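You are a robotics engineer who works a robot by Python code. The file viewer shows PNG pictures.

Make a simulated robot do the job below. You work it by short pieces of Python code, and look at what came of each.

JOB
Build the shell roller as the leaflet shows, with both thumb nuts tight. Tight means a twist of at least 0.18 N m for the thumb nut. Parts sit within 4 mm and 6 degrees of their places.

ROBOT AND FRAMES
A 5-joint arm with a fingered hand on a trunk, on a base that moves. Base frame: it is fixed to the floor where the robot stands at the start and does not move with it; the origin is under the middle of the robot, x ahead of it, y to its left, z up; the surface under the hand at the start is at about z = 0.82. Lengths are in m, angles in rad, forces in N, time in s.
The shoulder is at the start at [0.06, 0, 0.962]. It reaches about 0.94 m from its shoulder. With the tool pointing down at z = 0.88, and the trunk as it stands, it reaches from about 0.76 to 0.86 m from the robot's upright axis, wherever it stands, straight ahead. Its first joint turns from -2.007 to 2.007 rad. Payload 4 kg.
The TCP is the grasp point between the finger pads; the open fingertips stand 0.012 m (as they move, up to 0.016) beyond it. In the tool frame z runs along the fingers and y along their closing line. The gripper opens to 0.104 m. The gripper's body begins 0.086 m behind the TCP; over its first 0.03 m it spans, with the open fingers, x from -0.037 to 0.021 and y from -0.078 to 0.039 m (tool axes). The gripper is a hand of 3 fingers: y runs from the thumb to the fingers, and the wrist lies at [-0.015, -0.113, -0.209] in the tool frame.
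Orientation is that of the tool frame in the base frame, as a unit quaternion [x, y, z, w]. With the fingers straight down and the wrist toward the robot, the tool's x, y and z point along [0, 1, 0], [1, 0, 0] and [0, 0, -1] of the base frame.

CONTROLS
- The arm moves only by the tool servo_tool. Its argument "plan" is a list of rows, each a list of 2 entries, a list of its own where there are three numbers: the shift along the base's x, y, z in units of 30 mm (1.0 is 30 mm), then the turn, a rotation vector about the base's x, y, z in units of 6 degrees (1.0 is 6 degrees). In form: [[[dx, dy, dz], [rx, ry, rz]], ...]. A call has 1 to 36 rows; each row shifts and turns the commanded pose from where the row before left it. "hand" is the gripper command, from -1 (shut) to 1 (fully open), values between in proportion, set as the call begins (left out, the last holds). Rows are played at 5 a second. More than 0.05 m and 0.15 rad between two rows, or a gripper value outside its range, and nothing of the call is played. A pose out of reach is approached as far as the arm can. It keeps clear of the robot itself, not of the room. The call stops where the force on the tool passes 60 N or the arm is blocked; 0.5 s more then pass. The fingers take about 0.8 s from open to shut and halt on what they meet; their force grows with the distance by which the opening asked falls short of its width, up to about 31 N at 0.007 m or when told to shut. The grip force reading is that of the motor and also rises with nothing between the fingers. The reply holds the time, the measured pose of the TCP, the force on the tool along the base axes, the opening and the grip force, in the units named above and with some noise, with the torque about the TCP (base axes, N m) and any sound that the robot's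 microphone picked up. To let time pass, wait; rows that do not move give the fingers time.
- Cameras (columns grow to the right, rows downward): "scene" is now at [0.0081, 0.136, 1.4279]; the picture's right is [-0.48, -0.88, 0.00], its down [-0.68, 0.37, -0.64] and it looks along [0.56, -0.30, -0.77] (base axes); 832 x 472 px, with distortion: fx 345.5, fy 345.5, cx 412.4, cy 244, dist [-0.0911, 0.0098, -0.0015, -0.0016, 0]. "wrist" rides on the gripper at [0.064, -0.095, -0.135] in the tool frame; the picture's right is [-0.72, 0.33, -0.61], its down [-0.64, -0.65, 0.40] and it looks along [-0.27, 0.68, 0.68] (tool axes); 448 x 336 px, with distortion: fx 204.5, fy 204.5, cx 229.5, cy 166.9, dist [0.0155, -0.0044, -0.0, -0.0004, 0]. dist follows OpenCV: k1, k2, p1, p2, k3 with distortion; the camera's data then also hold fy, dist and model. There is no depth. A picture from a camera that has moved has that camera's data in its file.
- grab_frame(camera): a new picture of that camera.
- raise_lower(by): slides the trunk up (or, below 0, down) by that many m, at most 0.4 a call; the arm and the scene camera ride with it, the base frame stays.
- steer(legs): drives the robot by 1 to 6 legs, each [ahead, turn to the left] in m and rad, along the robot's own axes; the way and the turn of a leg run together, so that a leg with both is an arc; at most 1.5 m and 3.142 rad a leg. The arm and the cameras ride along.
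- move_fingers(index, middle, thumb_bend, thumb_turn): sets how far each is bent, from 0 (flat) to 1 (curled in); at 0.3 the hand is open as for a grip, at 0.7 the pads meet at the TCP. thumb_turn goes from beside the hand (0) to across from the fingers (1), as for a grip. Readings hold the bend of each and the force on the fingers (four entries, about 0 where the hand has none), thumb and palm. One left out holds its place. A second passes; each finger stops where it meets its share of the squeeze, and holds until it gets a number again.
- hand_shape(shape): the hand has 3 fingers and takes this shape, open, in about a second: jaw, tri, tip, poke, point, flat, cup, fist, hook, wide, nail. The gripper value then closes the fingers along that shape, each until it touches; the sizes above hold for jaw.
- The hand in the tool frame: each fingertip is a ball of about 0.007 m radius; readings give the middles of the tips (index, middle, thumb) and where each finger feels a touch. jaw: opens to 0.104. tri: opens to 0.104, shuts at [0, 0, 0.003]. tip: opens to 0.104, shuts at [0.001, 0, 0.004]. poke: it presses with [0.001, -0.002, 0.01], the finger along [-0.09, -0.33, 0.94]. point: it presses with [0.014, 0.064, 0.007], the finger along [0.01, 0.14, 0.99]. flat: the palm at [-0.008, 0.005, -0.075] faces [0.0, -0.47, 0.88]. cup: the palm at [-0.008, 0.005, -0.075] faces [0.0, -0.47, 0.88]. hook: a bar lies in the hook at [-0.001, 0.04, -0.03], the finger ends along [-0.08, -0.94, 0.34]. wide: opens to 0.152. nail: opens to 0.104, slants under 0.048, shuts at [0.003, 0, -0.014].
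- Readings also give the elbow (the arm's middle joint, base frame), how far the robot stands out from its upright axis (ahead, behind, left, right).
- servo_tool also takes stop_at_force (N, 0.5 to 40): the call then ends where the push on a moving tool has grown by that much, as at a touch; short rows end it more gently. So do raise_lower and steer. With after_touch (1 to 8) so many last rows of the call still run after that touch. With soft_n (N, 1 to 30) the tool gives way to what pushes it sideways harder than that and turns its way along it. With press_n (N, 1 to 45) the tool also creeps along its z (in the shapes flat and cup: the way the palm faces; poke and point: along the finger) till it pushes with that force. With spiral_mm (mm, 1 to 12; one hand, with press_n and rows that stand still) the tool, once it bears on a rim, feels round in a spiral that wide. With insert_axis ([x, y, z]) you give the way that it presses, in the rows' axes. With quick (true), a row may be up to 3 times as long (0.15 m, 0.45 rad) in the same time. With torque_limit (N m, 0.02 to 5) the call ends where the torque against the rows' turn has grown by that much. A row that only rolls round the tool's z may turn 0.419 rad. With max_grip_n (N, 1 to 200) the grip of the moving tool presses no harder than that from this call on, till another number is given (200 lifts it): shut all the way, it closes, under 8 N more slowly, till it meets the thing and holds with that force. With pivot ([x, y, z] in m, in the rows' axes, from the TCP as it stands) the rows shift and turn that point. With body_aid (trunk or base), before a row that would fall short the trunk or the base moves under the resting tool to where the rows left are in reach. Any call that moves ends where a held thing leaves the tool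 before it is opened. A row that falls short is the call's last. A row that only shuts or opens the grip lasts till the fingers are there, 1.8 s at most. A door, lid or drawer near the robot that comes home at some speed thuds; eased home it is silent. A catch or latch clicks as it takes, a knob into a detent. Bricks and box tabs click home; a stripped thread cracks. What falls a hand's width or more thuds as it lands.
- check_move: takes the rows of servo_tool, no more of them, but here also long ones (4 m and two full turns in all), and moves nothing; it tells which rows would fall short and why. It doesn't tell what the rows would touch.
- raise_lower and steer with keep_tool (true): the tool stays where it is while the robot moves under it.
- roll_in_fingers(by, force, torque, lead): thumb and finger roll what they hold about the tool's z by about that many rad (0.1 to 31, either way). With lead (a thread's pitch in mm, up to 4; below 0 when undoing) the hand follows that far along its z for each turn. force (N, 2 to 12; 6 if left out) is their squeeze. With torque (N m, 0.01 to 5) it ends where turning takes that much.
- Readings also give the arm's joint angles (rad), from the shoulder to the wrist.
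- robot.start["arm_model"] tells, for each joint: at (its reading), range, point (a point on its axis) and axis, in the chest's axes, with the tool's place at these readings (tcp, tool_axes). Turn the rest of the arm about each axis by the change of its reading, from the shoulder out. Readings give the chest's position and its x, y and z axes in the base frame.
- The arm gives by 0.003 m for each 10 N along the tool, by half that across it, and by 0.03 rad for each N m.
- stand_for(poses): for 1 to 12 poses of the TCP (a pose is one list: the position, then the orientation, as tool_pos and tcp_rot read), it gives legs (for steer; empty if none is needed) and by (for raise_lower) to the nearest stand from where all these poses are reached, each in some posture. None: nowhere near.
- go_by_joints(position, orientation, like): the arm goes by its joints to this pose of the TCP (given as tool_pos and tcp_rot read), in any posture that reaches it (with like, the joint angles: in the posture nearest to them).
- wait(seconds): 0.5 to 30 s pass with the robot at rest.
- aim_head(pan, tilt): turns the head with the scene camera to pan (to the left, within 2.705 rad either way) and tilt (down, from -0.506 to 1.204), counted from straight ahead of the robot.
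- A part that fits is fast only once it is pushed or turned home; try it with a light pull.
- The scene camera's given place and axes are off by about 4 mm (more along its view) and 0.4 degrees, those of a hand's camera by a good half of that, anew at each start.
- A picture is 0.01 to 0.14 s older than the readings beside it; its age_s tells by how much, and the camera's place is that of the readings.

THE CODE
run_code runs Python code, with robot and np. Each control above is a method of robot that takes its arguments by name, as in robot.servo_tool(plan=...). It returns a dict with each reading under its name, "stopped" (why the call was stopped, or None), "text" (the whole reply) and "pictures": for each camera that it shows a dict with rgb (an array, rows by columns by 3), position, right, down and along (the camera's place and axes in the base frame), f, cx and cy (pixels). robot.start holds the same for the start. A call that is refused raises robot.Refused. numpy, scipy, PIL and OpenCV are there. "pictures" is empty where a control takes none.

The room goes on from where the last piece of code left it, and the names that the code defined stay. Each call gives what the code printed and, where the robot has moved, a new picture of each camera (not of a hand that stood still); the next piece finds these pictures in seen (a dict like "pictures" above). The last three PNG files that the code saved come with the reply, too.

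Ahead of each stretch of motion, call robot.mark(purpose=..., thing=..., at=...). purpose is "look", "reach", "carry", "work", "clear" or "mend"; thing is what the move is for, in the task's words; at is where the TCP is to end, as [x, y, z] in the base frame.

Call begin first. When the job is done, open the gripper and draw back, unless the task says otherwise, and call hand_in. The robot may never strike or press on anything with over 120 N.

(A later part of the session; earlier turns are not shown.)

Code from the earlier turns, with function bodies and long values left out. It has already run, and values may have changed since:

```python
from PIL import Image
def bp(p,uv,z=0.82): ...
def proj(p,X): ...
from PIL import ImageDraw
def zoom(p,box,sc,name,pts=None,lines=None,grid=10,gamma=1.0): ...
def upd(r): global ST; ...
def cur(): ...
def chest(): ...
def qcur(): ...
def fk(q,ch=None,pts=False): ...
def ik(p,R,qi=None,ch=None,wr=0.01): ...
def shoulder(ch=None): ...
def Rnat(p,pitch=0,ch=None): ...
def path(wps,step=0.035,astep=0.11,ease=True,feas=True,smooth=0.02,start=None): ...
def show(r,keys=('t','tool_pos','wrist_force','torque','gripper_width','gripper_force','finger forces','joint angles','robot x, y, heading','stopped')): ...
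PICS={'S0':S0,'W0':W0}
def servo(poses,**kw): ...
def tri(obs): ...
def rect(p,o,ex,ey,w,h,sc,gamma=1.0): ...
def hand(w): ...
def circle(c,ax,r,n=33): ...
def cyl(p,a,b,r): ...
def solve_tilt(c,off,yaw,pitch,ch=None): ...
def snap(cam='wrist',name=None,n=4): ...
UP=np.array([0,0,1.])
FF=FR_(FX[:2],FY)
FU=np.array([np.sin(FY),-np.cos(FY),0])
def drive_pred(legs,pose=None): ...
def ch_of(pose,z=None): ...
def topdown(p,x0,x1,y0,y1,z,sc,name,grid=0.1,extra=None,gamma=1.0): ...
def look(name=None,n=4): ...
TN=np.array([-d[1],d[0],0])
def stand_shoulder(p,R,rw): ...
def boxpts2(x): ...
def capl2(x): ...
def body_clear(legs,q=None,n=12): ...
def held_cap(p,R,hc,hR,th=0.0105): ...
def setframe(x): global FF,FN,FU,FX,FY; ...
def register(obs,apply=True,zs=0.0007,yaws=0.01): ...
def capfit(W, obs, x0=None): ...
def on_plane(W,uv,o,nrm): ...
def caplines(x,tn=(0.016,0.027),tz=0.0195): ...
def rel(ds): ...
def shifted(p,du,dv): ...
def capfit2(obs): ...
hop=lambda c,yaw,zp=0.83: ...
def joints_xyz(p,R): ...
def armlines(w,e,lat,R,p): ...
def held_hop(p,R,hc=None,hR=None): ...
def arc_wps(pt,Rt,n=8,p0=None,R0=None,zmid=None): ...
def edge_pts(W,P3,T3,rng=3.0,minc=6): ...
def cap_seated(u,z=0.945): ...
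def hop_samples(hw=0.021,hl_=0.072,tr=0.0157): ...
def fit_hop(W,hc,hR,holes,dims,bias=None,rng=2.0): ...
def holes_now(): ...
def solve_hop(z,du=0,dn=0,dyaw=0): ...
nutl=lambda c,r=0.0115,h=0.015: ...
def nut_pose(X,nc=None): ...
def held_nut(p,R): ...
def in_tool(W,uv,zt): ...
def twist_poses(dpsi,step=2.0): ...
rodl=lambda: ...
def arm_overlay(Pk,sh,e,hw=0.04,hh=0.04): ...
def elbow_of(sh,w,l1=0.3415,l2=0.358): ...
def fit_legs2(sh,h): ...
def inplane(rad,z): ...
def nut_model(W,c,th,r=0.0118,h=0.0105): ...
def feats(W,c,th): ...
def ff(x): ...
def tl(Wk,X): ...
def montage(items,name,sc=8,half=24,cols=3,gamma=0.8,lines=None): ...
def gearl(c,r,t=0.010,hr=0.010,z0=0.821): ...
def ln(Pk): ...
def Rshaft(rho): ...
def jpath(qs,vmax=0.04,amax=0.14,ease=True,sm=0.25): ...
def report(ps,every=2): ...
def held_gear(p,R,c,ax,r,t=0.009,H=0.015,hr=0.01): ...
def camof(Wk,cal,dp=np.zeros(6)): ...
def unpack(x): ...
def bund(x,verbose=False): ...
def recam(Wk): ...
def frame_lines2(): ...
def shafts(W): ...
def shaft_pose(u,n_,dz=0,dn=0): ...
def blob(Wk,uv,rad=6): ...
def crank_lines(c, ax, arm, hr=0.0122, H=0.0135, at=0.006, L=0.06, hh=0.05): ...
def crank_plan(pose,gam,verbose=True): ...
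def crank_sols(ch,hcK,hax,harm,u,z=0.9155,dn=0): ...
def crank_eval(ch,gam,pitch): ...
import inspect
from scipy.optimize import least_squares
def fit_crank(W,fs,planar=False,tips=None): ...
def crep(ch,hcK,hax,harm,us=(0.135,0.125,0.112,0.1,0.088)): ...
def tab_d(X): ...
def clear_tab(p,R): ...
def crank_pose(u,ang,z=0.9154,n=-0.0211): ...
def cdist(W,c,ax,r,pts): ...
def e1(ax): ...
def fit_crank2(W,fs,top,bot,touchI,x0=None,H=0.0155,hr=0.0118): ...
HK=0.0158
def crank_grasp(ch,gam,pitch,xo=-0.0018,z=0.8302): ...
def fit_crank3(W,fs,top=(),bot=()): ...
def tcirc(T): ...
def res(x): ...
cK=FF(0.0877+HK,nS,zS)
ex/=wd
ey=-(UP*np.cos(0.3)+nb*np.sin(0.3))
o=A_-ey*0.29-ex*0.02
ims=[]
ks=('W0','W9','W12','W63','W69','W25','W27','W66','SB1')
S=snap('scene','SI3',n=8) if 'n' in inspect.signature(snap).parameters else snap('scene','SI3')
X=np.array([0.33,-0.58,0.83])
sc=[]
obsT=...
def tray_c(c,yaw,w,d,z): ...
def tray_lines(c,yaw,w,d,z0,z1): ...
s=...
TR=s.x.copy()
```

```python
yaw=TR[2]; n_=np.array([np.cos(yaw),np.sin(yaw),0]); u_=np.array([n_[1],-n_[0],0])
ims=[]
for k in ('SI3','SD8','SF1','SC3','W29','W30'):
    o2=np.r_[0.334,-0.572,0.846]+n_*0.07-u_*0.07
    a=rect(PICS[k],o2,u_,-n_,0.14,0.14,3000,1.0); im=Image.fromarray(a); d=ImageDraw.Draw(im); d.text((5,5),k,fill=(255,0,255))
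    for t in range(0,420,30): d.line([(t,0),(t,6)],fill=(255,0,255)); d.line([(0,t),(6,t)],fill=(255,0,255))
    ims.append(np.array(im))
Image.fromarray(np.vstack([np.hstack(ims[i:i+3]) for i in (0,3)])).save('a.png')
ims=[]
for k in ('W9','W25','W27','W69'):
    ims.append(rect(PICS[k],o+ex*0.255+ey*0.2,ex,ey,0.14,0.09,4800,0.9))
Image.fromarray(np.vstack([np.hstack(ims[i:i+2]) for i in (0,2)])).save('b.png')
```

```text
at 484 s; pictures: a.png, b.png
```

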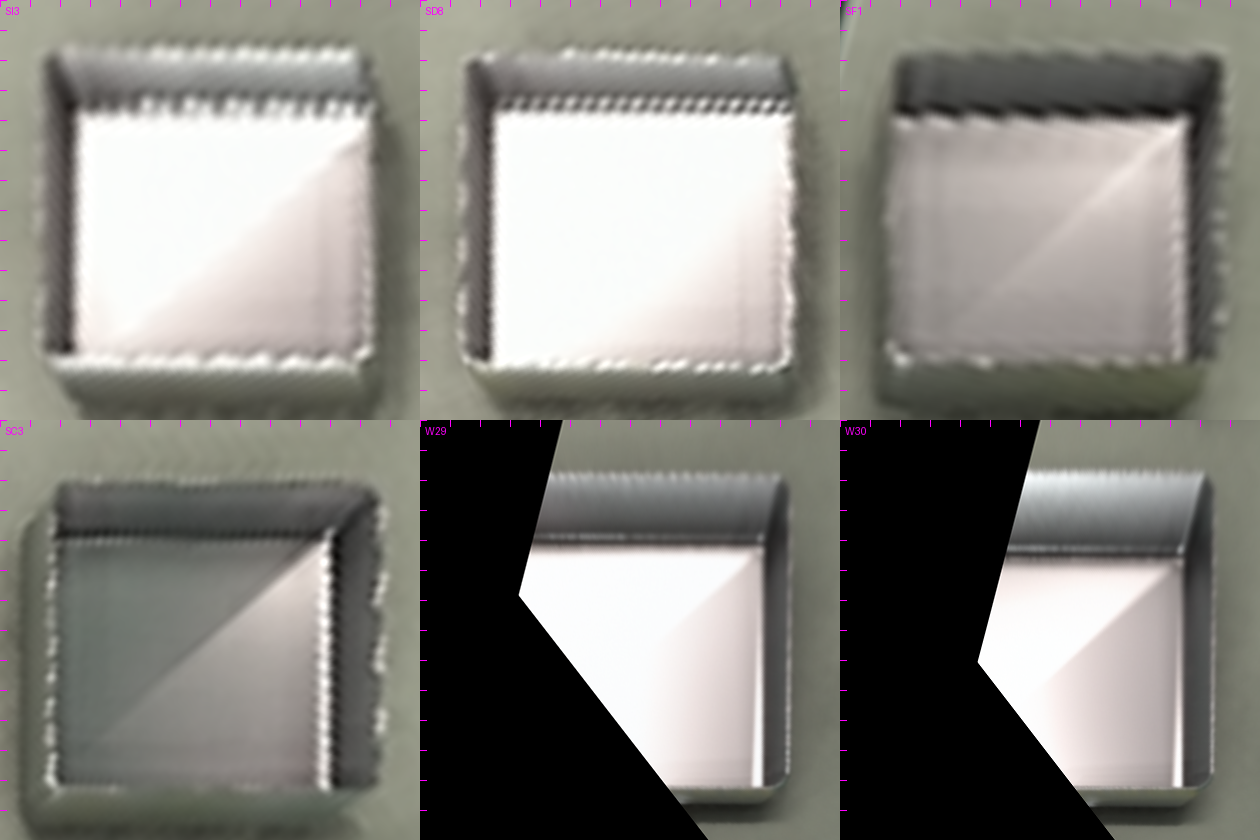

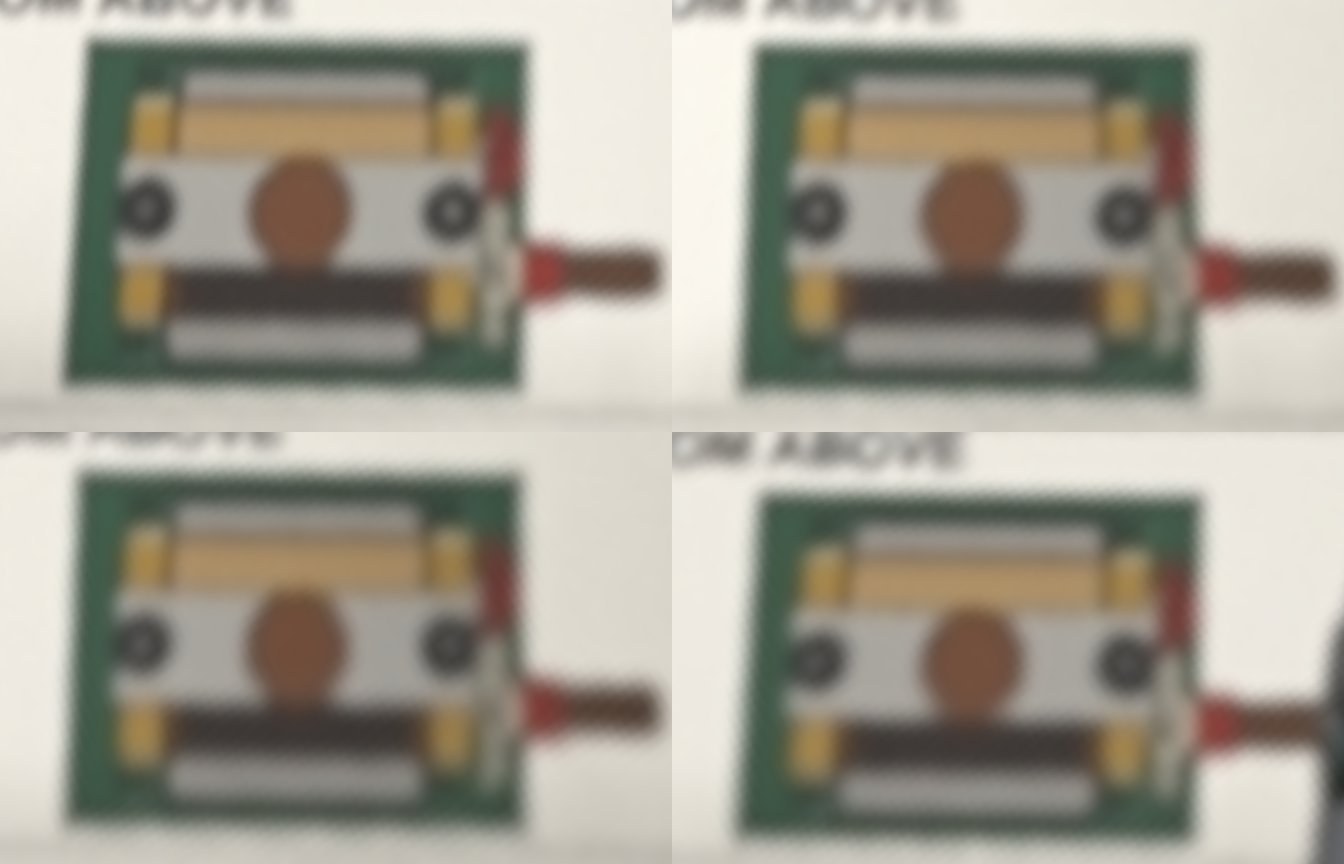

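```python
X=np.array([1.01,0.41,0.86]); sc=[]
for k,P_ in PICS.items():
    v=X-np.array(P_['position']); d=v@np.array(P_['along'])
    if d>0.5*np.linalg.norm(v):
        uv=proj(P_,X[None])[0]; h,w=np.asarray(P_['rgb']).shape[:2]
        if 0<uv[0]<w and 0<uv[1]<h: sc.append((round(P_['f']/np.linalg.norm(v)),k,np.round(uv).tolist()))
sc.sort(reverse=True); print(sc[:40])
montage([(k,X) for k in ('SB1','S0','S1','SE2','SI3','SF4')],'b.png',sc=8,half=27,gamma=0.9)
```

```text
[(320, 'W12', [212.0, 82.0]), (306, 'W48', [233.0, 0.0]), (300, 'SB5', [146.0, 193.0]), (300, 'SB4', [145.0, 193.0]), (300, 'SB3', [145.0, 193.0]), (300, 'SB2', [145.0, 193.0]), (300, 'SB1', [145.0, 193.0]), (290, 'S2', [157.0, 166.0]), (290, 'S1', [157.0, 166.0]), (290, 'S0', [157.0, 166.0]), (245, 'SF4', [18.0, 291.0]), (245, 'SF3', [18.0, 291.0]), (245, 'SF2', [18.0, 291.0]), (245, 'SF1', [18.0, 291.0]), (227, 'SE2', [265.0, 131.0]), (227, 'SE1', [265.0, 131.0]), (227, 'SD8', [164.0, 118.0]), (227, 'SD7', [164.0, 118.0]), (227, 'SD6', [164.0, 118.0]), (227, 'SD5', [163.0, 118.0]), (227, 'SD4', [164.0, 118.0]), (227, 'SD3', [164.0, 118.0]), (227, 'SD2', [164.0, 118.0]), (227, 'SD1', [163.0, 118.0]), (215, 'W40', [308.0, 86.0]), (214, 'W39', [308.0, 105.0]), (214, 'W38', [308.0, 105.0]), (212, 'W37', [303.0, 108.0]), (211, 'W36', [297.0, 108.0]), (209, 'W78', [92.0, 205.0]), (207, 'W87', [78.0, 196.0]), (206, 'W77', [94.0, 206.0]), (204, 'W86', [81.0, 197.0]), (204, 'W76', [96.0, 207.0]), (204, 'SI3', [220.0, 151.0]), (204, 'SI2', [220.0, 151.0]), (204, 'SI1', [220.0, 151.0]), (204, 'SH1', [220.0, 151.0]), (202, 'W79', [89.0, 212.0]), (200, 'W85', [80.0, 200.0])]
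at 484 s; pictures: t.png, b.png
```

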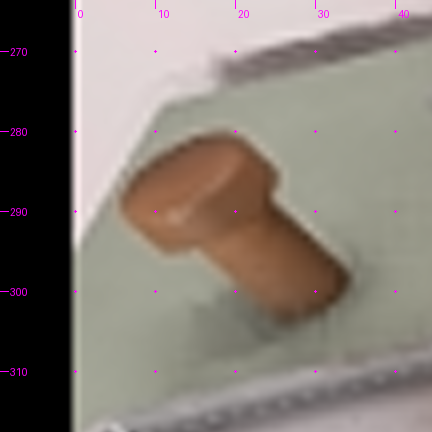

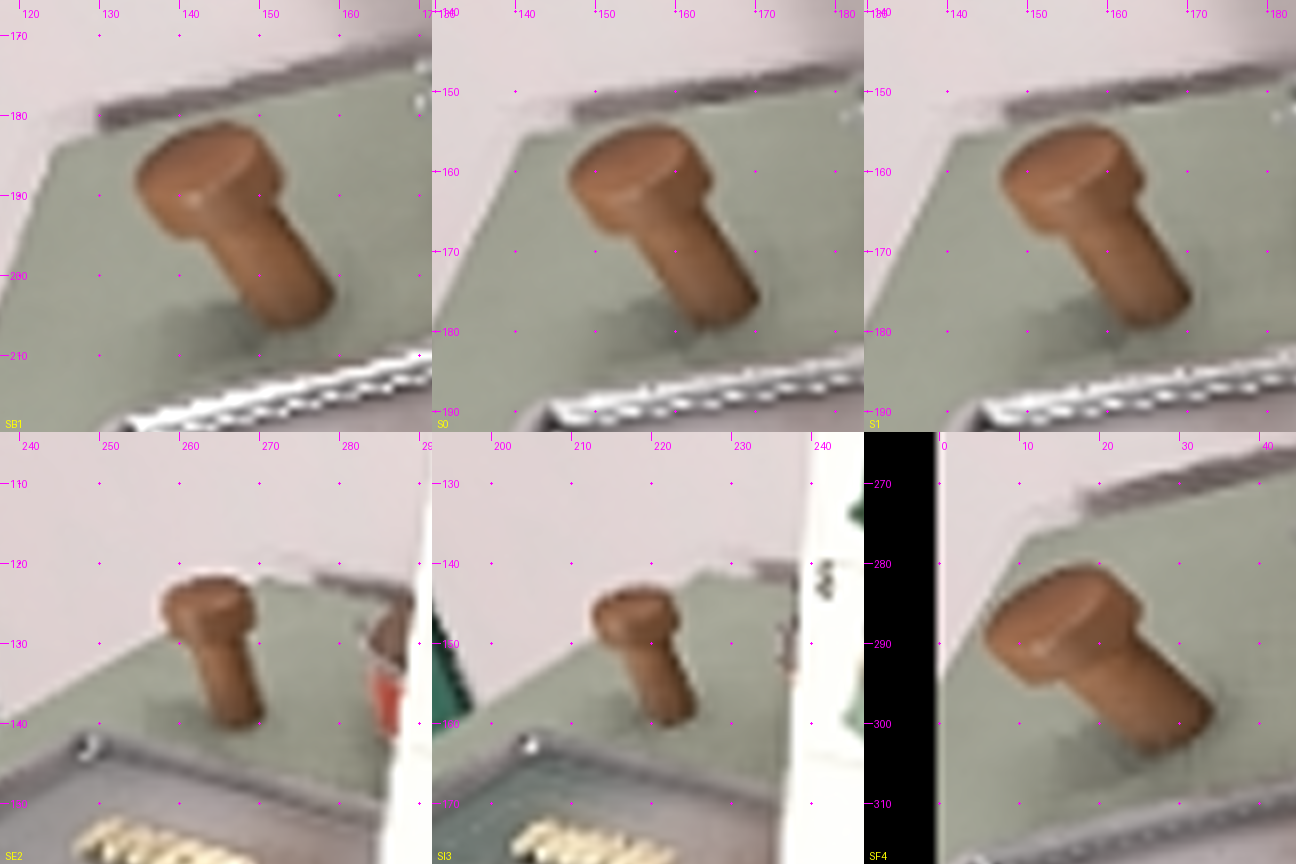

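```python
obsP={'SB1':((142.5,185.8),(153.7,203)),'S0':((154.2,158.7),(165,176)),'SE2':((263.5,124.5),(266.5,138.6)),'SI3':((217.8,145.3),(222,158.3)),'SF4':((13.8,285.7),(28.3,299.5))}
def res(x): return np.concatenate([(proj(PICS[k],np.array([[x[0],x[1],x[2]],[x[0],x[1],0.821]]))-np.array(v)).ravel() for k,v in obsP.items()])
s=least_squares(res,[1.01,0.41,0.9]); print(s.x,np.round(s.fun,1)); PU=s.x.copy()
def push_lines(P_,c,rh=0.0195,rs=0.0138,hh=0.02,H=0.078):
    c=np.array(c); return cyl(P_,c,c-UP*hh,rh)+cyl(P_,c-UP*hh,c-UP*H,rs)
montage([(k,PU-UP*0.04) for k in ('SB1','S0','W12','SE2','SI3','SF4')],'b.png',sc=8,half=27,gamma=0.9,lines=lambda P_:push_lines(P_,PU,H=PU[2]-0.821))
TT=np.array([-TN[1],TN[0],0]); print(PU@TN,PU@TT)
topdown(PICS['SB1'],-0.2,1.25,-0.4,1.1,0.821,650,'a.png')
```

```text
[1.0107 0.4077 0.8828] [-1.   0.3 -0.1  0.2 -0.4  0.4  0.1  0.4  0.5  0.8  1.6  1.3  0.4  0.7
  1.2  0.7 -0.9 -0.5  0.1 -0.3]
0.858013368248957 0.6720223158614667
at 484 s; pictures: t.png, b.png, a.png
```

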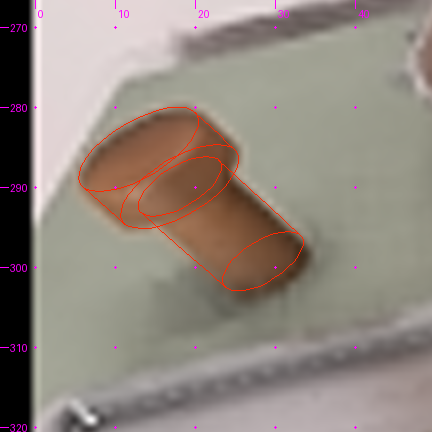

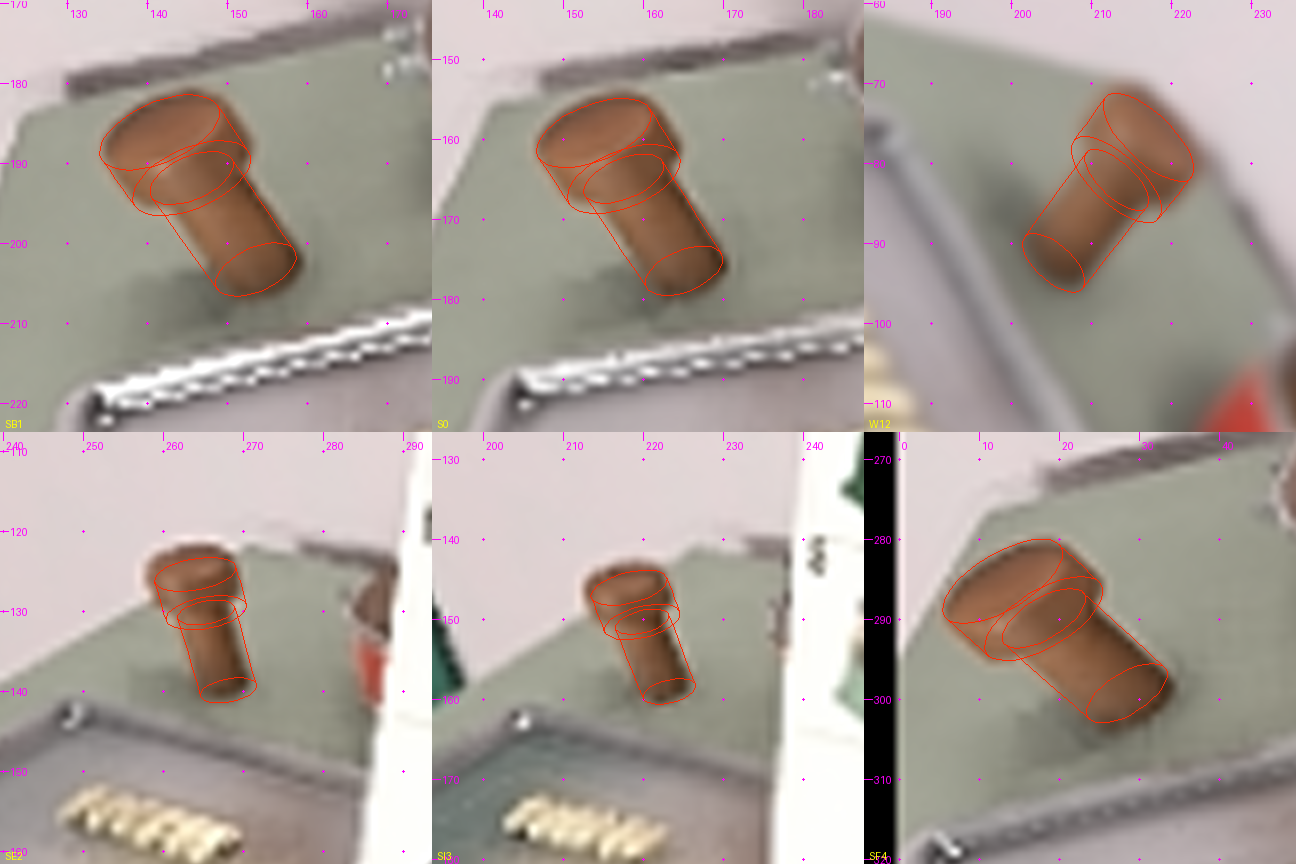

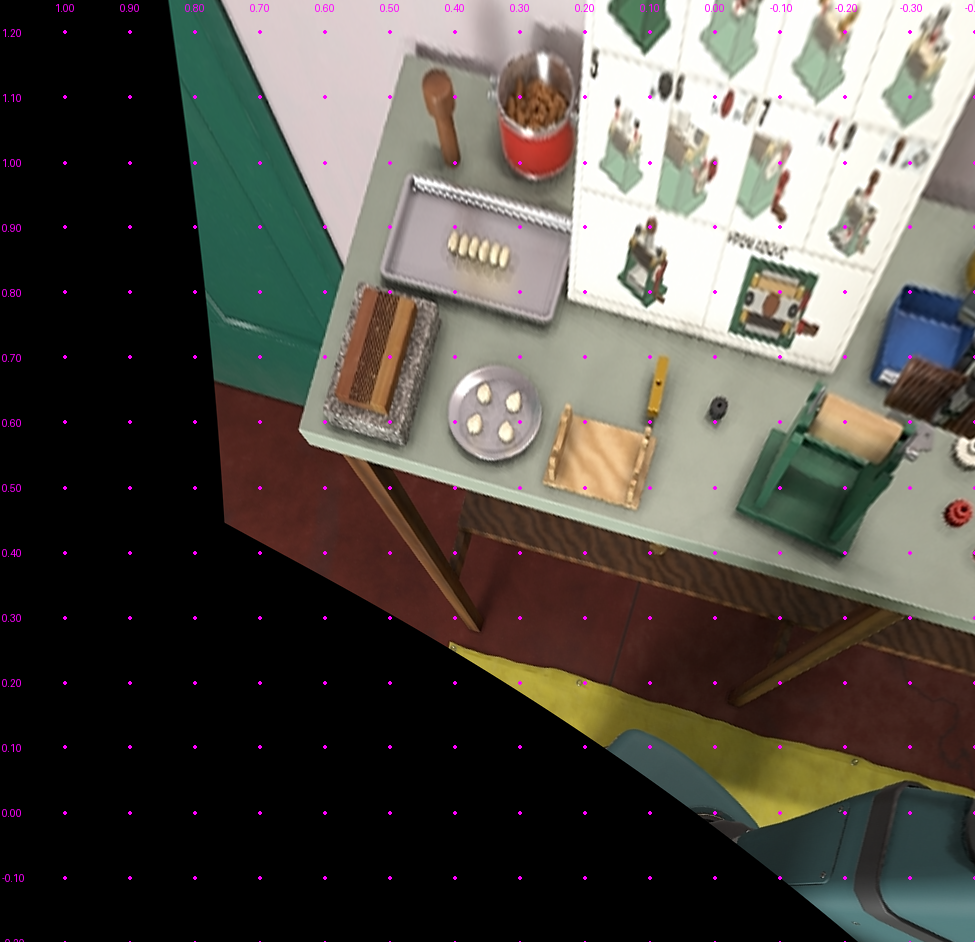

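```python
def AB(a,b): return (TN*a+TT*b)[:2]
def toAB(X): X=np.array(X); return np.array([X[:2]@TN[:2],X[:2]@TT[:2]])
hTN=np.arctan2(TN[1],TN[0])
PU=np.array([1.0107,0.4077,0.885]); TUBE=FF(0,0,0.995)
TRc=np.array([0.334,-0.572]); TRy=np.radians(-21.5)
wall=np.r_[TRc-u_[:2]*0.0548,0.835]
def eval_stand(a,b,eta,dz=0):
    sh=AB(a,b); h=hTN+np.radians(eta); pose=np.r_[sh-0.06*np.array([np.cos(h),np.sin(h)]),h]; ch=ch_of(pose,chest()[0][2]+dz); out=[]
    for nm,X in (('pick',PU-UP*0.006),('hov',TUBE+UP*0.075),('set',TUBE+UP*0.012)):
        R_=Rnat(X,np.radians(1.5),ch); q,e,er=ik(X,R_,np.array([0,0.5,2,-0.3,0]),ch); out.append((nm,np.round(q,2).tolist(),round(e,4),round(er,3)))
    p_,R_,t=solve_tilt(wall,np.array([0,0,0.0035]),TRy-np.pi/2,np.radians(5),ch); q,e,er=ik(p_,R_,np.array([1.5,1,1,0,0.5]),ch); out.append(('tray',np.round(q,2).tolist(),round(e,4),round(er,3),round(np.degrees(t))))
    legs=fit_legs2(sh,h); bc=body_clear(legs)
    print(a,b,eta,np.round(legs,3).tolist(),np.round(bc.min(0)[:3],3)); [print('   ',o_) for o_ in out]
    return pose,ch,legs
for st in ((0.2,0.30,18),(0.19,0.29,22),(0.18,0.29,25)): eval_stand(*st)
topdown(PICS['SI3'],-0.8,1.3,-0.6,2.0,0.0,400,'a.png')
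```

```text
0.2 0.3 18 [[0.761, 0.0], [0.108, -1.229]] [0.052 0.393 0.017]
    ('pick', [-0.18, 1.0, 1.06, 0.42, -0.0], np.float64(0.0), np.float64(0.0))
    ('hov', [1.13, -0.2, 2.24, 0.43, -0.0], np.float64(0.0), np.float64(0.0))
    ('set', [1.13, -0.11, 2.35, 0.23, -0.0], np.float64(0.0), np.float64(0.0))
    ('tray', [1.54, 0.99, 1.28, 0.04, 0.56], np.float64(0.0), np.float64(0.0), 23)
0.19 0.29 22 [[0.753, 0.0], [0.097, -1.16]] [0.053 0.393 0.017]
    ('pick', [-0.12, 1.05, 0.95, 0.47, -0.0], np.float64(0.0), np.float64(0.0))
    ('hov', [1.16, -0.2, 2.24, 0.43, -0.0], np.float64(0.0), np.float64(0.0))
    ('set', [1.16, -0.11, 2.35, 0.23, -0.0], np.float64(0.0), np.float64(0.0))
    ('tray', [1.6, 0.98, 1.32, 0.01, 0.58], np.float64(0.0), np.float64(0.0), 24)
0.18 0.29 25 [[0.759, 0.0], [0.084, -1.107]] [0.057 0.393 0.017]
    ('pick', [-0.06, 1.09, 0.88, 0.5, -0.0], np.float64(0.0), np.float64(0.0))
    ('hov', [1.2, -0.18, 2.22, 0.43, -0.0], np.float64(0.0), np.float64(0.0))
    ('set', [1.2, -0.09, 2.33, 0.23, -0.0], np.float64(0.0), np.float64(0.0))
    ('tray', [1.64, 0.99, 1.31, 0.01, 0.59], np.float64(0.0), np.float64(0.0), 25)
at 484 s; pictures: a.png
```

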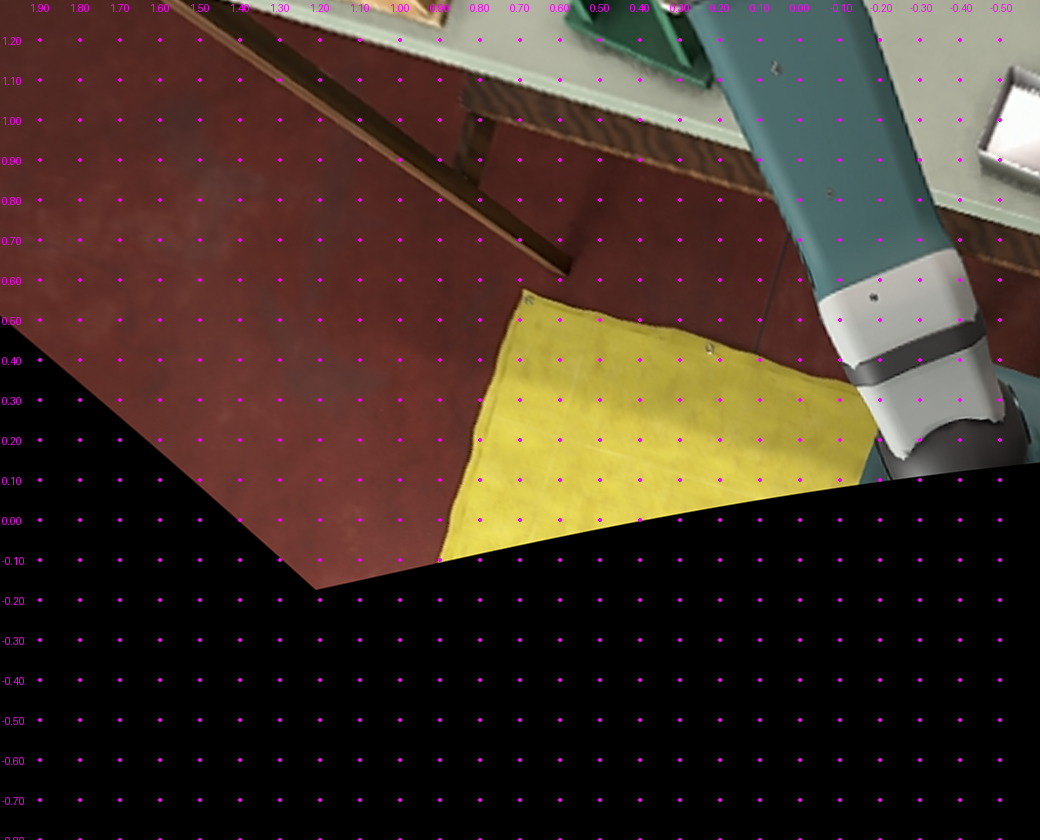

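```python
shP=AB(0.195,0.295); hP=hTN+np.radians(20); h0=drive_pred([])[2]
def legsP(x): return [[0.14,0.12],[x[0],0],[x[1],hP-h0-0.12]]
f=lambda x:(lambda P:P[:2]+0.06*np.array([np.cos(P[2]),np.sin(P[2])])-shP)(drive_pred(legsP(x)))
s=least_squares(f,[0.5,0.15]); LG=[[float(a),float(b)] for a,b in legsP(s.x)]; print(LG,s.fun)
qC=np.array([-0.05,0.0,2.08,0.39,0.0]); Xc=shoulder()+np.r_[0.52*np.cos(h0+0.05),0.52*np.sin(h0+0.05),0]; Xc[2]=1.05
qC=ik(Xc,Rnat(Xc,np.radians(1.5)),qC)[0]; print(qC)
bc=body_clear(LG,qC); print(bc.min(0)); print(np.round(np.c_[bc[::3,:3],[toAB(x_) for x_ in bc[::3,3:5]]],3))
q_s=qcur(); qM=q_s+(qC-q_s)*np.array([0.15,0.6,0.5,0.5,0.5]); 
ps=jpath([qM,qC],sm=0.5); print(len(ps)); report(ps)
```

```text
[[0.14, 0.12], [0.4955795215593571, 0.0], [0.2567461239555494, -1.314522996124936]] [0. 0.]
[-0.0209  0.1056  1.9734  0.3907 -0.    ]
[0.0597 0.3416 0.0478 0.0209 0.017  1.05  ]
[[ 0.136  0.342  0.151  0.046  0.031]
 [ 0.131  0.377  0.129  0.028  0.065]
 [ 0.127  0.411  0.109  0.01   0.099]
 [ 0.124  0.446  0.091 -0.009  0.132]
 [ 0.126  0.51   0.067 -0.027  0.195]
 [ 0.137  0.633  0.048 -0.038  0.318]
 [ 0.149  0.756  0.066 -0.049  0.442]
 [ 0.16   0.878  0.118 -0.061  0.565]
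 [ 0.188  0.981  0.179 -0.006  0.674]
 [ 0.147  1.045  0.209  0.193  0.711]
 [ 0.106  1.102  0.227  0.394  0.682]
 [ 0.074  1.147  0.222  0.575  0.589]]
18
tipI[140   4 953] tipT[137 -49 939] knuck[204  23 955] thb[212 -88 946] cam[ 269 -147 1016] wrist[ 347 -155  944]
tipI[ 99   6 958] tipT[103 -46 940] knuck[160  28 975] thb[177 -82 961] cam[ 220 -143 1038] wrist[ 313 -142  984]
tipI[ 61  -8 970] tipT[ 74 -58 950] knuck[ 113   17 1003] thb[145 -89 985] cam[ 176 -153 1065] wrist[ 278 -138 1035]
tipI[ 23 -55 982] tipT[  48 -100  961] knuck[  63  -26 1027] thb[ 115 -123 1009] cam[ 140 -190 1088] wrist[ 242 -157 1082]
tipI[  -6 -124  992] tipT[  30 -161  974] knuck[  19  -93 1046] thb[  92 -176 1031] cam[ 117 -245 1109] wrist[ 209 -193 1123]
tipI[ -23 -206 1002] tipT[  23 -232  986] knuck[ -12 -175 1060] thb[  79 -240 1051] cam[ 107 -309 1128] wrist[ 183 -241 1159]
tipI[ -24 -289 1011] tipT[  28 -304  999] knuck[ -27 -262 1072] thb[  77 -305 1070] cam[ 112 -373 1144] wrist[ 167 -294 1189]
tipI[  -9 -371 1023] tipT[  46 -372 1016] knuck[ -23 -351 1085] thb[  87 -370 1091] cam[ 129 -435 1164] wrist[ 161 -350 1220]
tipI[  18 -439 1036] tipT[  72 -429 1034] knuck[  -5 -429 1098] thb[ 106 -425 1113] cam[ 156 -486 1184] wrist[ 164 -402 1249]
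tipI[  26 -455 1040] tipT[  80 -442 1039] knuck[   2 -448 1101] thb[ 112 -437 1118] cam[ 164 -498 1189] wrist[ 166 -415 1256]
at 484 s; pictures: none, as the robot has not moved
```

```python
Xc=shoulder()+np.r_[0.50*np.cos(h0+0.19),0.50*np.sin(h0+0.19),0]; Xc[2]=1.03
qC=ik(Xc,Rnat(Xc,np.radians(1.5)),qC)[0]; print(qC)
bc=body_clear(LG,qC); print(np.round([toAB(x_) for x_ in bc[-5:,3:5]],3))
qm=q_s+(qC-q_s)*np.array([0.2,0.4,0.4,0.35,0.35]); Rm=fk(qm)[1]; Xm=FF(0.13,-0.085,1.025)
for it in range(3): qm=ik(Xm,Rm,qm)[0]; Rm=fk(qm)[1]
ps=jpath([qm,qC],sm=0.4); print(len(ps)); report(ps)
```

```text
[-0.1597  0.0765  2.0706  0.3227 -0.    ]
[[0.389 0.686]
 [0.453 0.662]
 [0.514 0.632]
 [0.571 0.595]
 [0.624 0.552]]
19
tipI[143  -1 961] tipT[140 -54 947] knuck[207  18 962] thb[216 -93 954] cam[ 272 -151 1024] wrist[ 350 -159  951]
tipI[120 -21 993] tipT[123 -73 975] knuck[ 180    1 1010] thb[ 199 -108  995] cam[ 244 -169 1071] wrist[ 335 -166 1016]
tipI[  96  -63 1014] tipT[ 110 -112  993] knuck[ 149  -36 1045] thb[ 184 -140 1027] cam[ 219 -203 1105] wrist[ 319 -185 1072]
tipI[  63 -123 1015] tipT[  89 -167  994] knuck[ 103  -91 1057] thb[ 159 -186 1039] cam[ 192 -250 1118] wrist[ 291 -212 1105]
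tipI[  34 -193 1012] tipT[  72 -229  993] knuck[  61 -158 1062] thb[ 137 -239 1046] cam[ 170 -303 1125] wrist[ 261 -246 1131]
tipI[  16 -268 1008] tipT[  62 -294  991] knuck[  29 -234 1064] thb[ 122 -295 1053] cam[ 158 -359 1130] wrist[ 233 -286 1153]
tipI[  12 -344 1007] tipT[  64 -357  994] knuck[  11 -314 1067] thb[ 116 -353 1061] cam[ 158 -416 1137] wrist[ 212 -332 1175]
tipI[  22 -417 1009] tipT[  77 -417 1000] knuck[  10 -395 1071] thb[ 120 -409 1073] cam[ 169 -470 1147] wrist[ 199 -381 1198]
tipI[  45 -485 1015] tipT[  98 -472 1011] knuck[  23 -473 1077] thb[ 134 -463 1088] cam[ 190 -519 1160] wrist[ 195 -432 1221]
tipI[  64 -523 1020] tipT[ 115 -502 1019] knuck[  39 -519 1081] thb[ 146 -494 1098] cam[ 207 -546 1169] wrist[ 197 -463 1236]
tipI[  64 -523 1020] tipT[ 115 -502 1019] knuck[  39 -519 1081] thb[ 146 -494 1098] cam[ 207 -546 1169] wrist[ 197 -463 1236]
at 484 s; pictures: none, as the robot has not moved
```

```python
robot.mark(purpose='reach',thing='pusher',at=(PU-UP*0.006).tolist())
r=servo(ps,hand=hand(0.07))
S=snap('scene','SJ1'); zoom(S,(250,190,350,290),9,'a.png',gamma=0.9,lines=crank_lines(cK,-FU,-UP,0.0117,HK,hh=0.055))
print(r['stands out'])
```

```text
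t: 488.4 | tool_pos: [-0.0196, -0.0042, 1.0303] | wrist_force: [0.6, -1.7, 0.7] | torque: [-0.03, 0.01, 0.01] | gripper_width: 0.0688 | gripper_force: 0.0 | finger forces: [0.0, 0.0, 0.1, 0.1, 0.1, 0.0] | joint angles: [-0.162, 0.072, 0.0, 2.077, 0.0, 0.321, -0.002] | robot x, y, heading: [-0.0968, -0.5551, 1.257] | stopped: None
  err [-0.3895 -2.3804  0.3   ] [-0.0144 -0.1165  0.1305]
[0.621, 0.286, 0.326, 0.326]
at 488 s; pictures: scene, wrist, a.png
```

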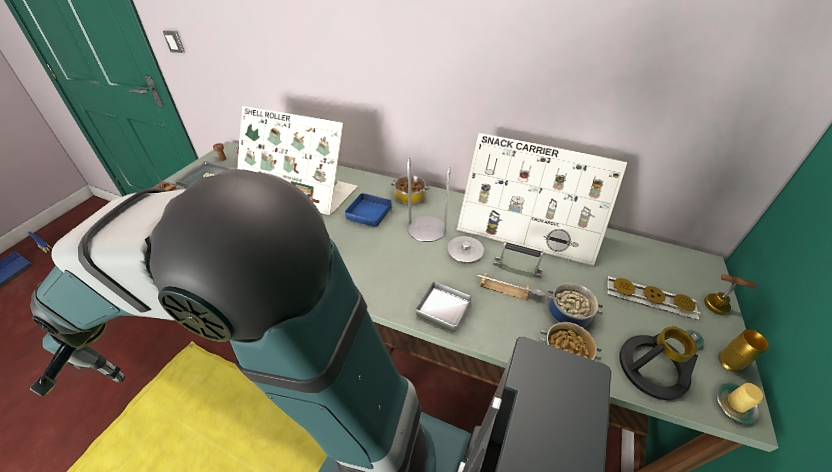

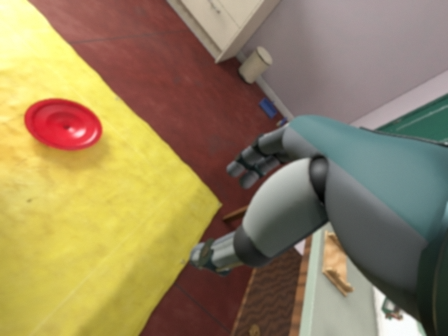

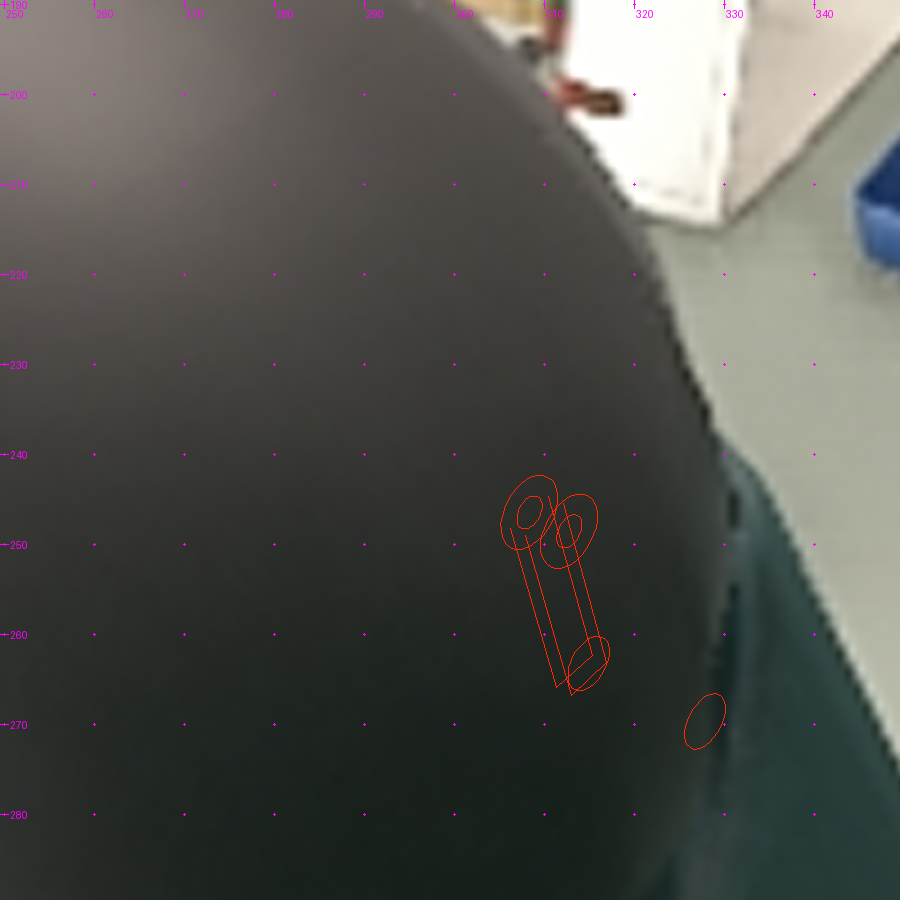

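```python
W=look('W111')
uvk=proj(PICS['SB1'],np.array([[0.402,0.087,0.821]]))[0]
Xk,e=tri([(W,(254,331)),(PICS['SB1'],uvk)]); print(Xk,toAB(Xk),e)
zoom(W,(200,240,330,336),7,'a.png',gamma=0.7)
print(bp(W,(63,124),0.01))
```

```text
[ 0.692  -0.0047  0.341 ] [0.6661 0.1874] [[-0.3, -0.5], [0.2, -0.6]]
[-0.4776  0.5907  0.01  ]
at 488 s; pictures: a.png
```

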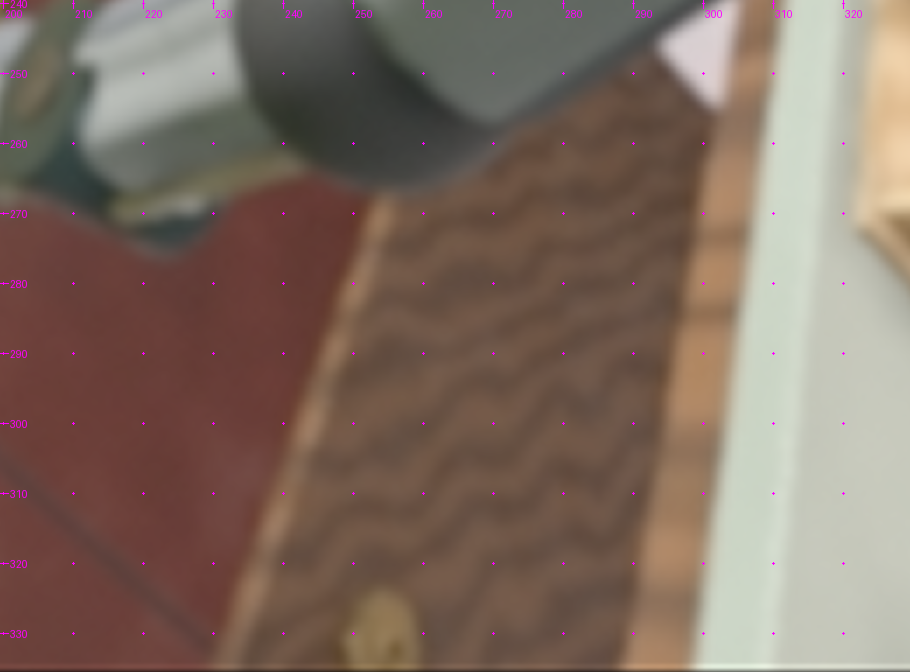

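```python
for z in (0.2,0.32): print(z,[toAB(bp(W,uv,z)) for uv in ((253,268),(231,333))])
ok=toAB(bp(W,(231,333),0.33))[0]>0.52
if ok:
    r=upd(robot.steer(legs=LG)); show(r); print(toAB(shoulder()),np.degrees(drive_pred([])[2]-hTN),r['stands out'])
```

```text
0.2 [array([0.6613, 0.4932]), array([0.666 , 0.1635])]
0.32 [array([0.5703, 0.4171]), array([0.5744, 0.1285])]
t: 495.6 | tool_pos: [0.7452, 0.3659, 1.0321] | wrist_force: [0.1, -0.1, 0.2] | torque: [-0.01, 0.0, -0.02] | gripper_width: 0.0688 | gripper_force: 0.1 | finger forces: [0.1, 0.0, 0.1, 0.0, 0.0, 0.0] | joint angles: [-0.162, 0.072, 0.0, 2.077, 0.0, 0.321, 0.0] | robot x, y, heading: [0.2069, 0.2254, 0.082] | stopped: None
[0.1894 0.2992] 20.57011249605665 [0.621, 0.286, 0.326, 0.326]
at 496 s; pictures: scene, wrist
```

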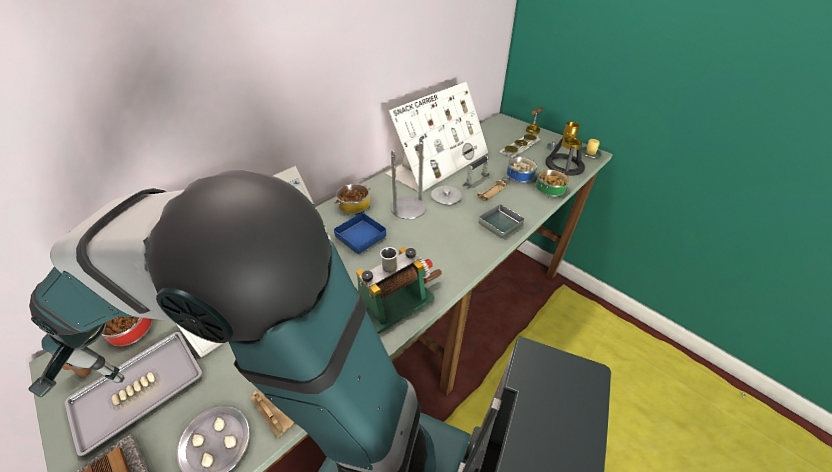

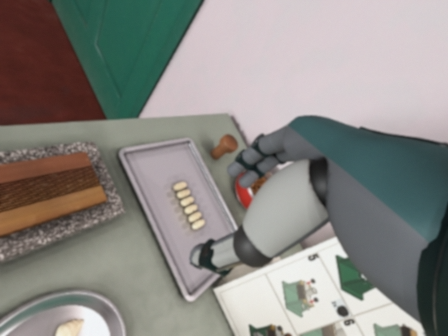

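```python
W=look('W112',n=6); S=snap('scene','SJ2')
zoom(W,(195,120,255,175),14,'a.png',gamma=0.8,lines=push_lines(W,PU,0.02,0.0128,0.018,0.064))
tube_l=lambda P_,c=TUBE:[circle(c,UP,0.02),circle(c,UP,0.0155)]
zoom(S,(345,235,455,340),9,'b.png',gamma=0.9,lines=frame_lines2()+tube_l(S))
zoom(S,(470,195,535,250),12,'c.png',gamma=0.9,lines=tray_lines(TRc,TRy,0.111,0.105,0.821,0.846))
```

```text
at 496 s; pictures: a.png, b.png, c.png
```

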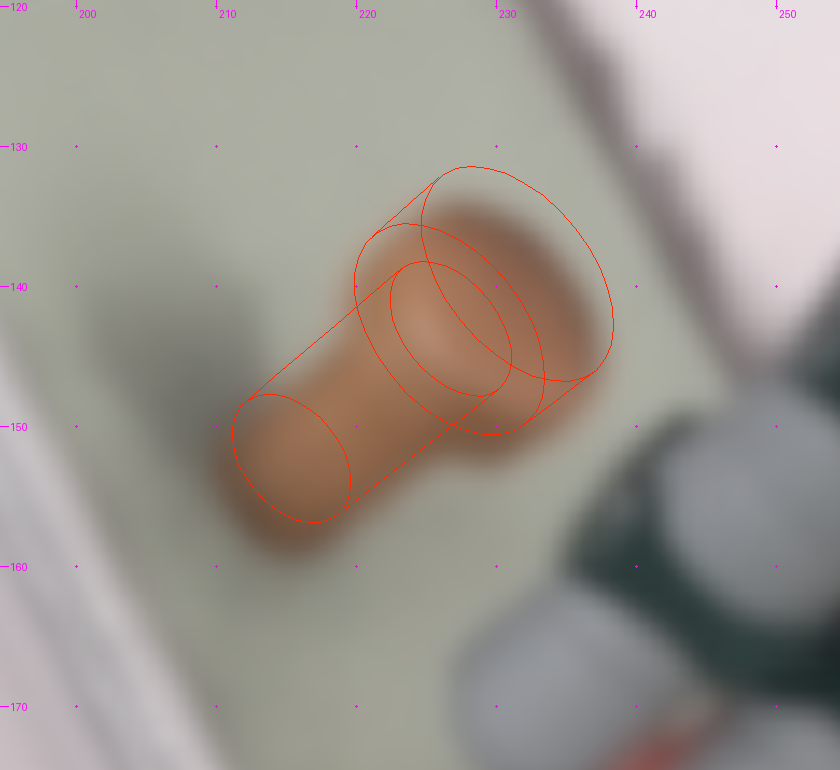

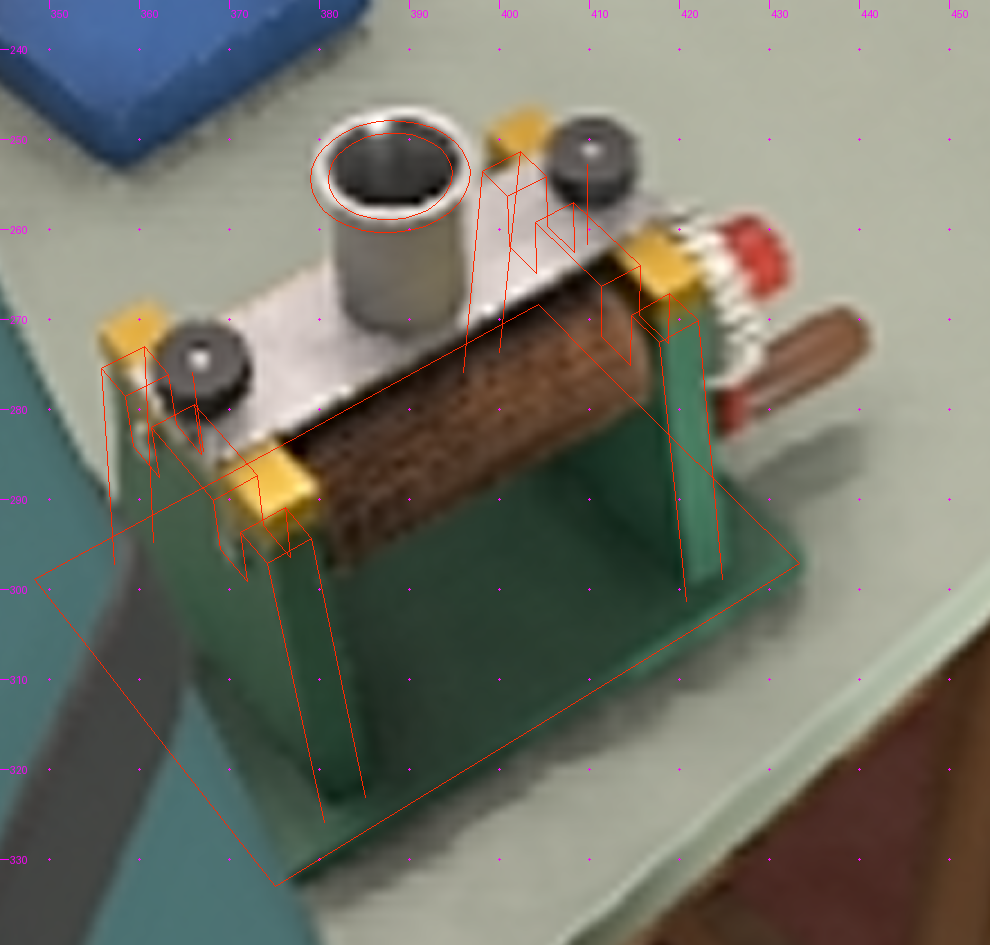

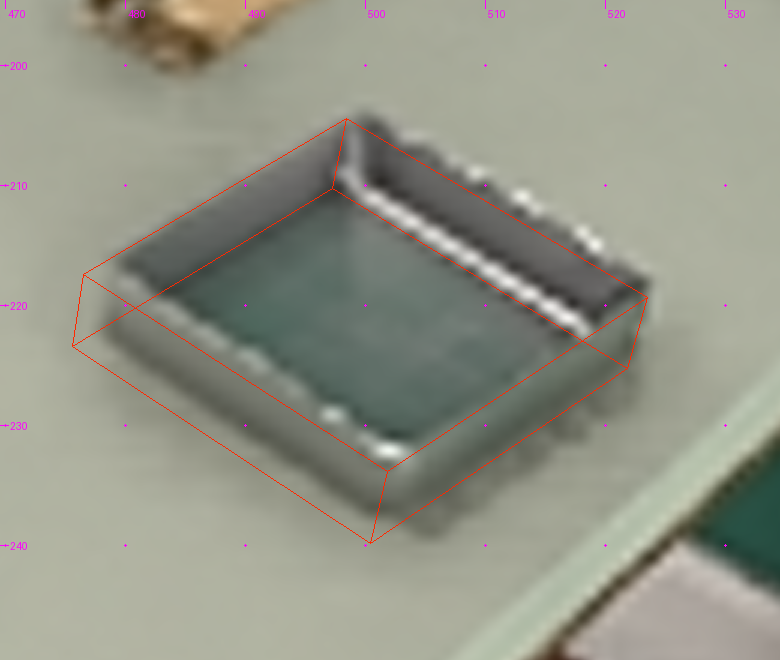

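```python
a=bp(W,proj(W,PU[None])[0]+(-1.1,2.6),0.885); b=bp(W,proj(W,(PU-UP*0.064)[None])[0]+(-1.3,2.6),0.821); print(a,b)
PU=np.r_[(a[:2]+b[:2])/2,0.885]
def push_pose(c,z,xo=-0.0015):
    X=np.r_[c[:2],z]; R_=Rnat(X,np.radians(1.5))
    for it in range(3): p_=X-R_@np.array([xo,0,0.0035]); R_=Rnat(p_,np.radians(1.5))
    return p_,R_
ph,Rh=push_pose(PU,0.925)
ps=path([(ph*0.75+cur()[0]*0.25+UP*0.015,Rh),(ph,Rh)],smooth=0.05); print(len(ps),path.worst,path.q)
r=servo(ps,hand=hand(0.064))
W=look('W113',n=6)
zoom(W,(160,150,270,270),8,'a.png',gamma=0.8,lines=push_lines(W,PU,0.02,0.0128,0.018,0.064))
```

```text
[1.0014 0.4047 0.885 ] [1.0011 0.4047 0.821 ]
10 [np.float64(3.4810476395235484e-07), np.float64(0.0030191718419101668)] [-0.1305  0.9304  1.0314  0.5079 -0.    ]
t: 498.1 | tool_pos: [1.0007, 0.4087, 0.9273] | wrist_force: [0.0, 0.2, -0.3] | torque: [0.03, 0.01, 0.0] | gripper_width: 0.0627 | gripper_force: 0.0 | finger forces: [0.0, 0.1, 0.1, 0.0, 0.0, 0.1] | joint angles: [-0.136, 0.937, 0.0, 1.025, 0.0, 0.508, 0.003] | robot x, y, heading: [0.2068, 0.2254, 0.082] | stopped: None
  err [-0.1534  2.5532 -1.1988] [0.0033 0.0336 0.0708]
at 498 s; pictures: scene, wrist, a.png
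```

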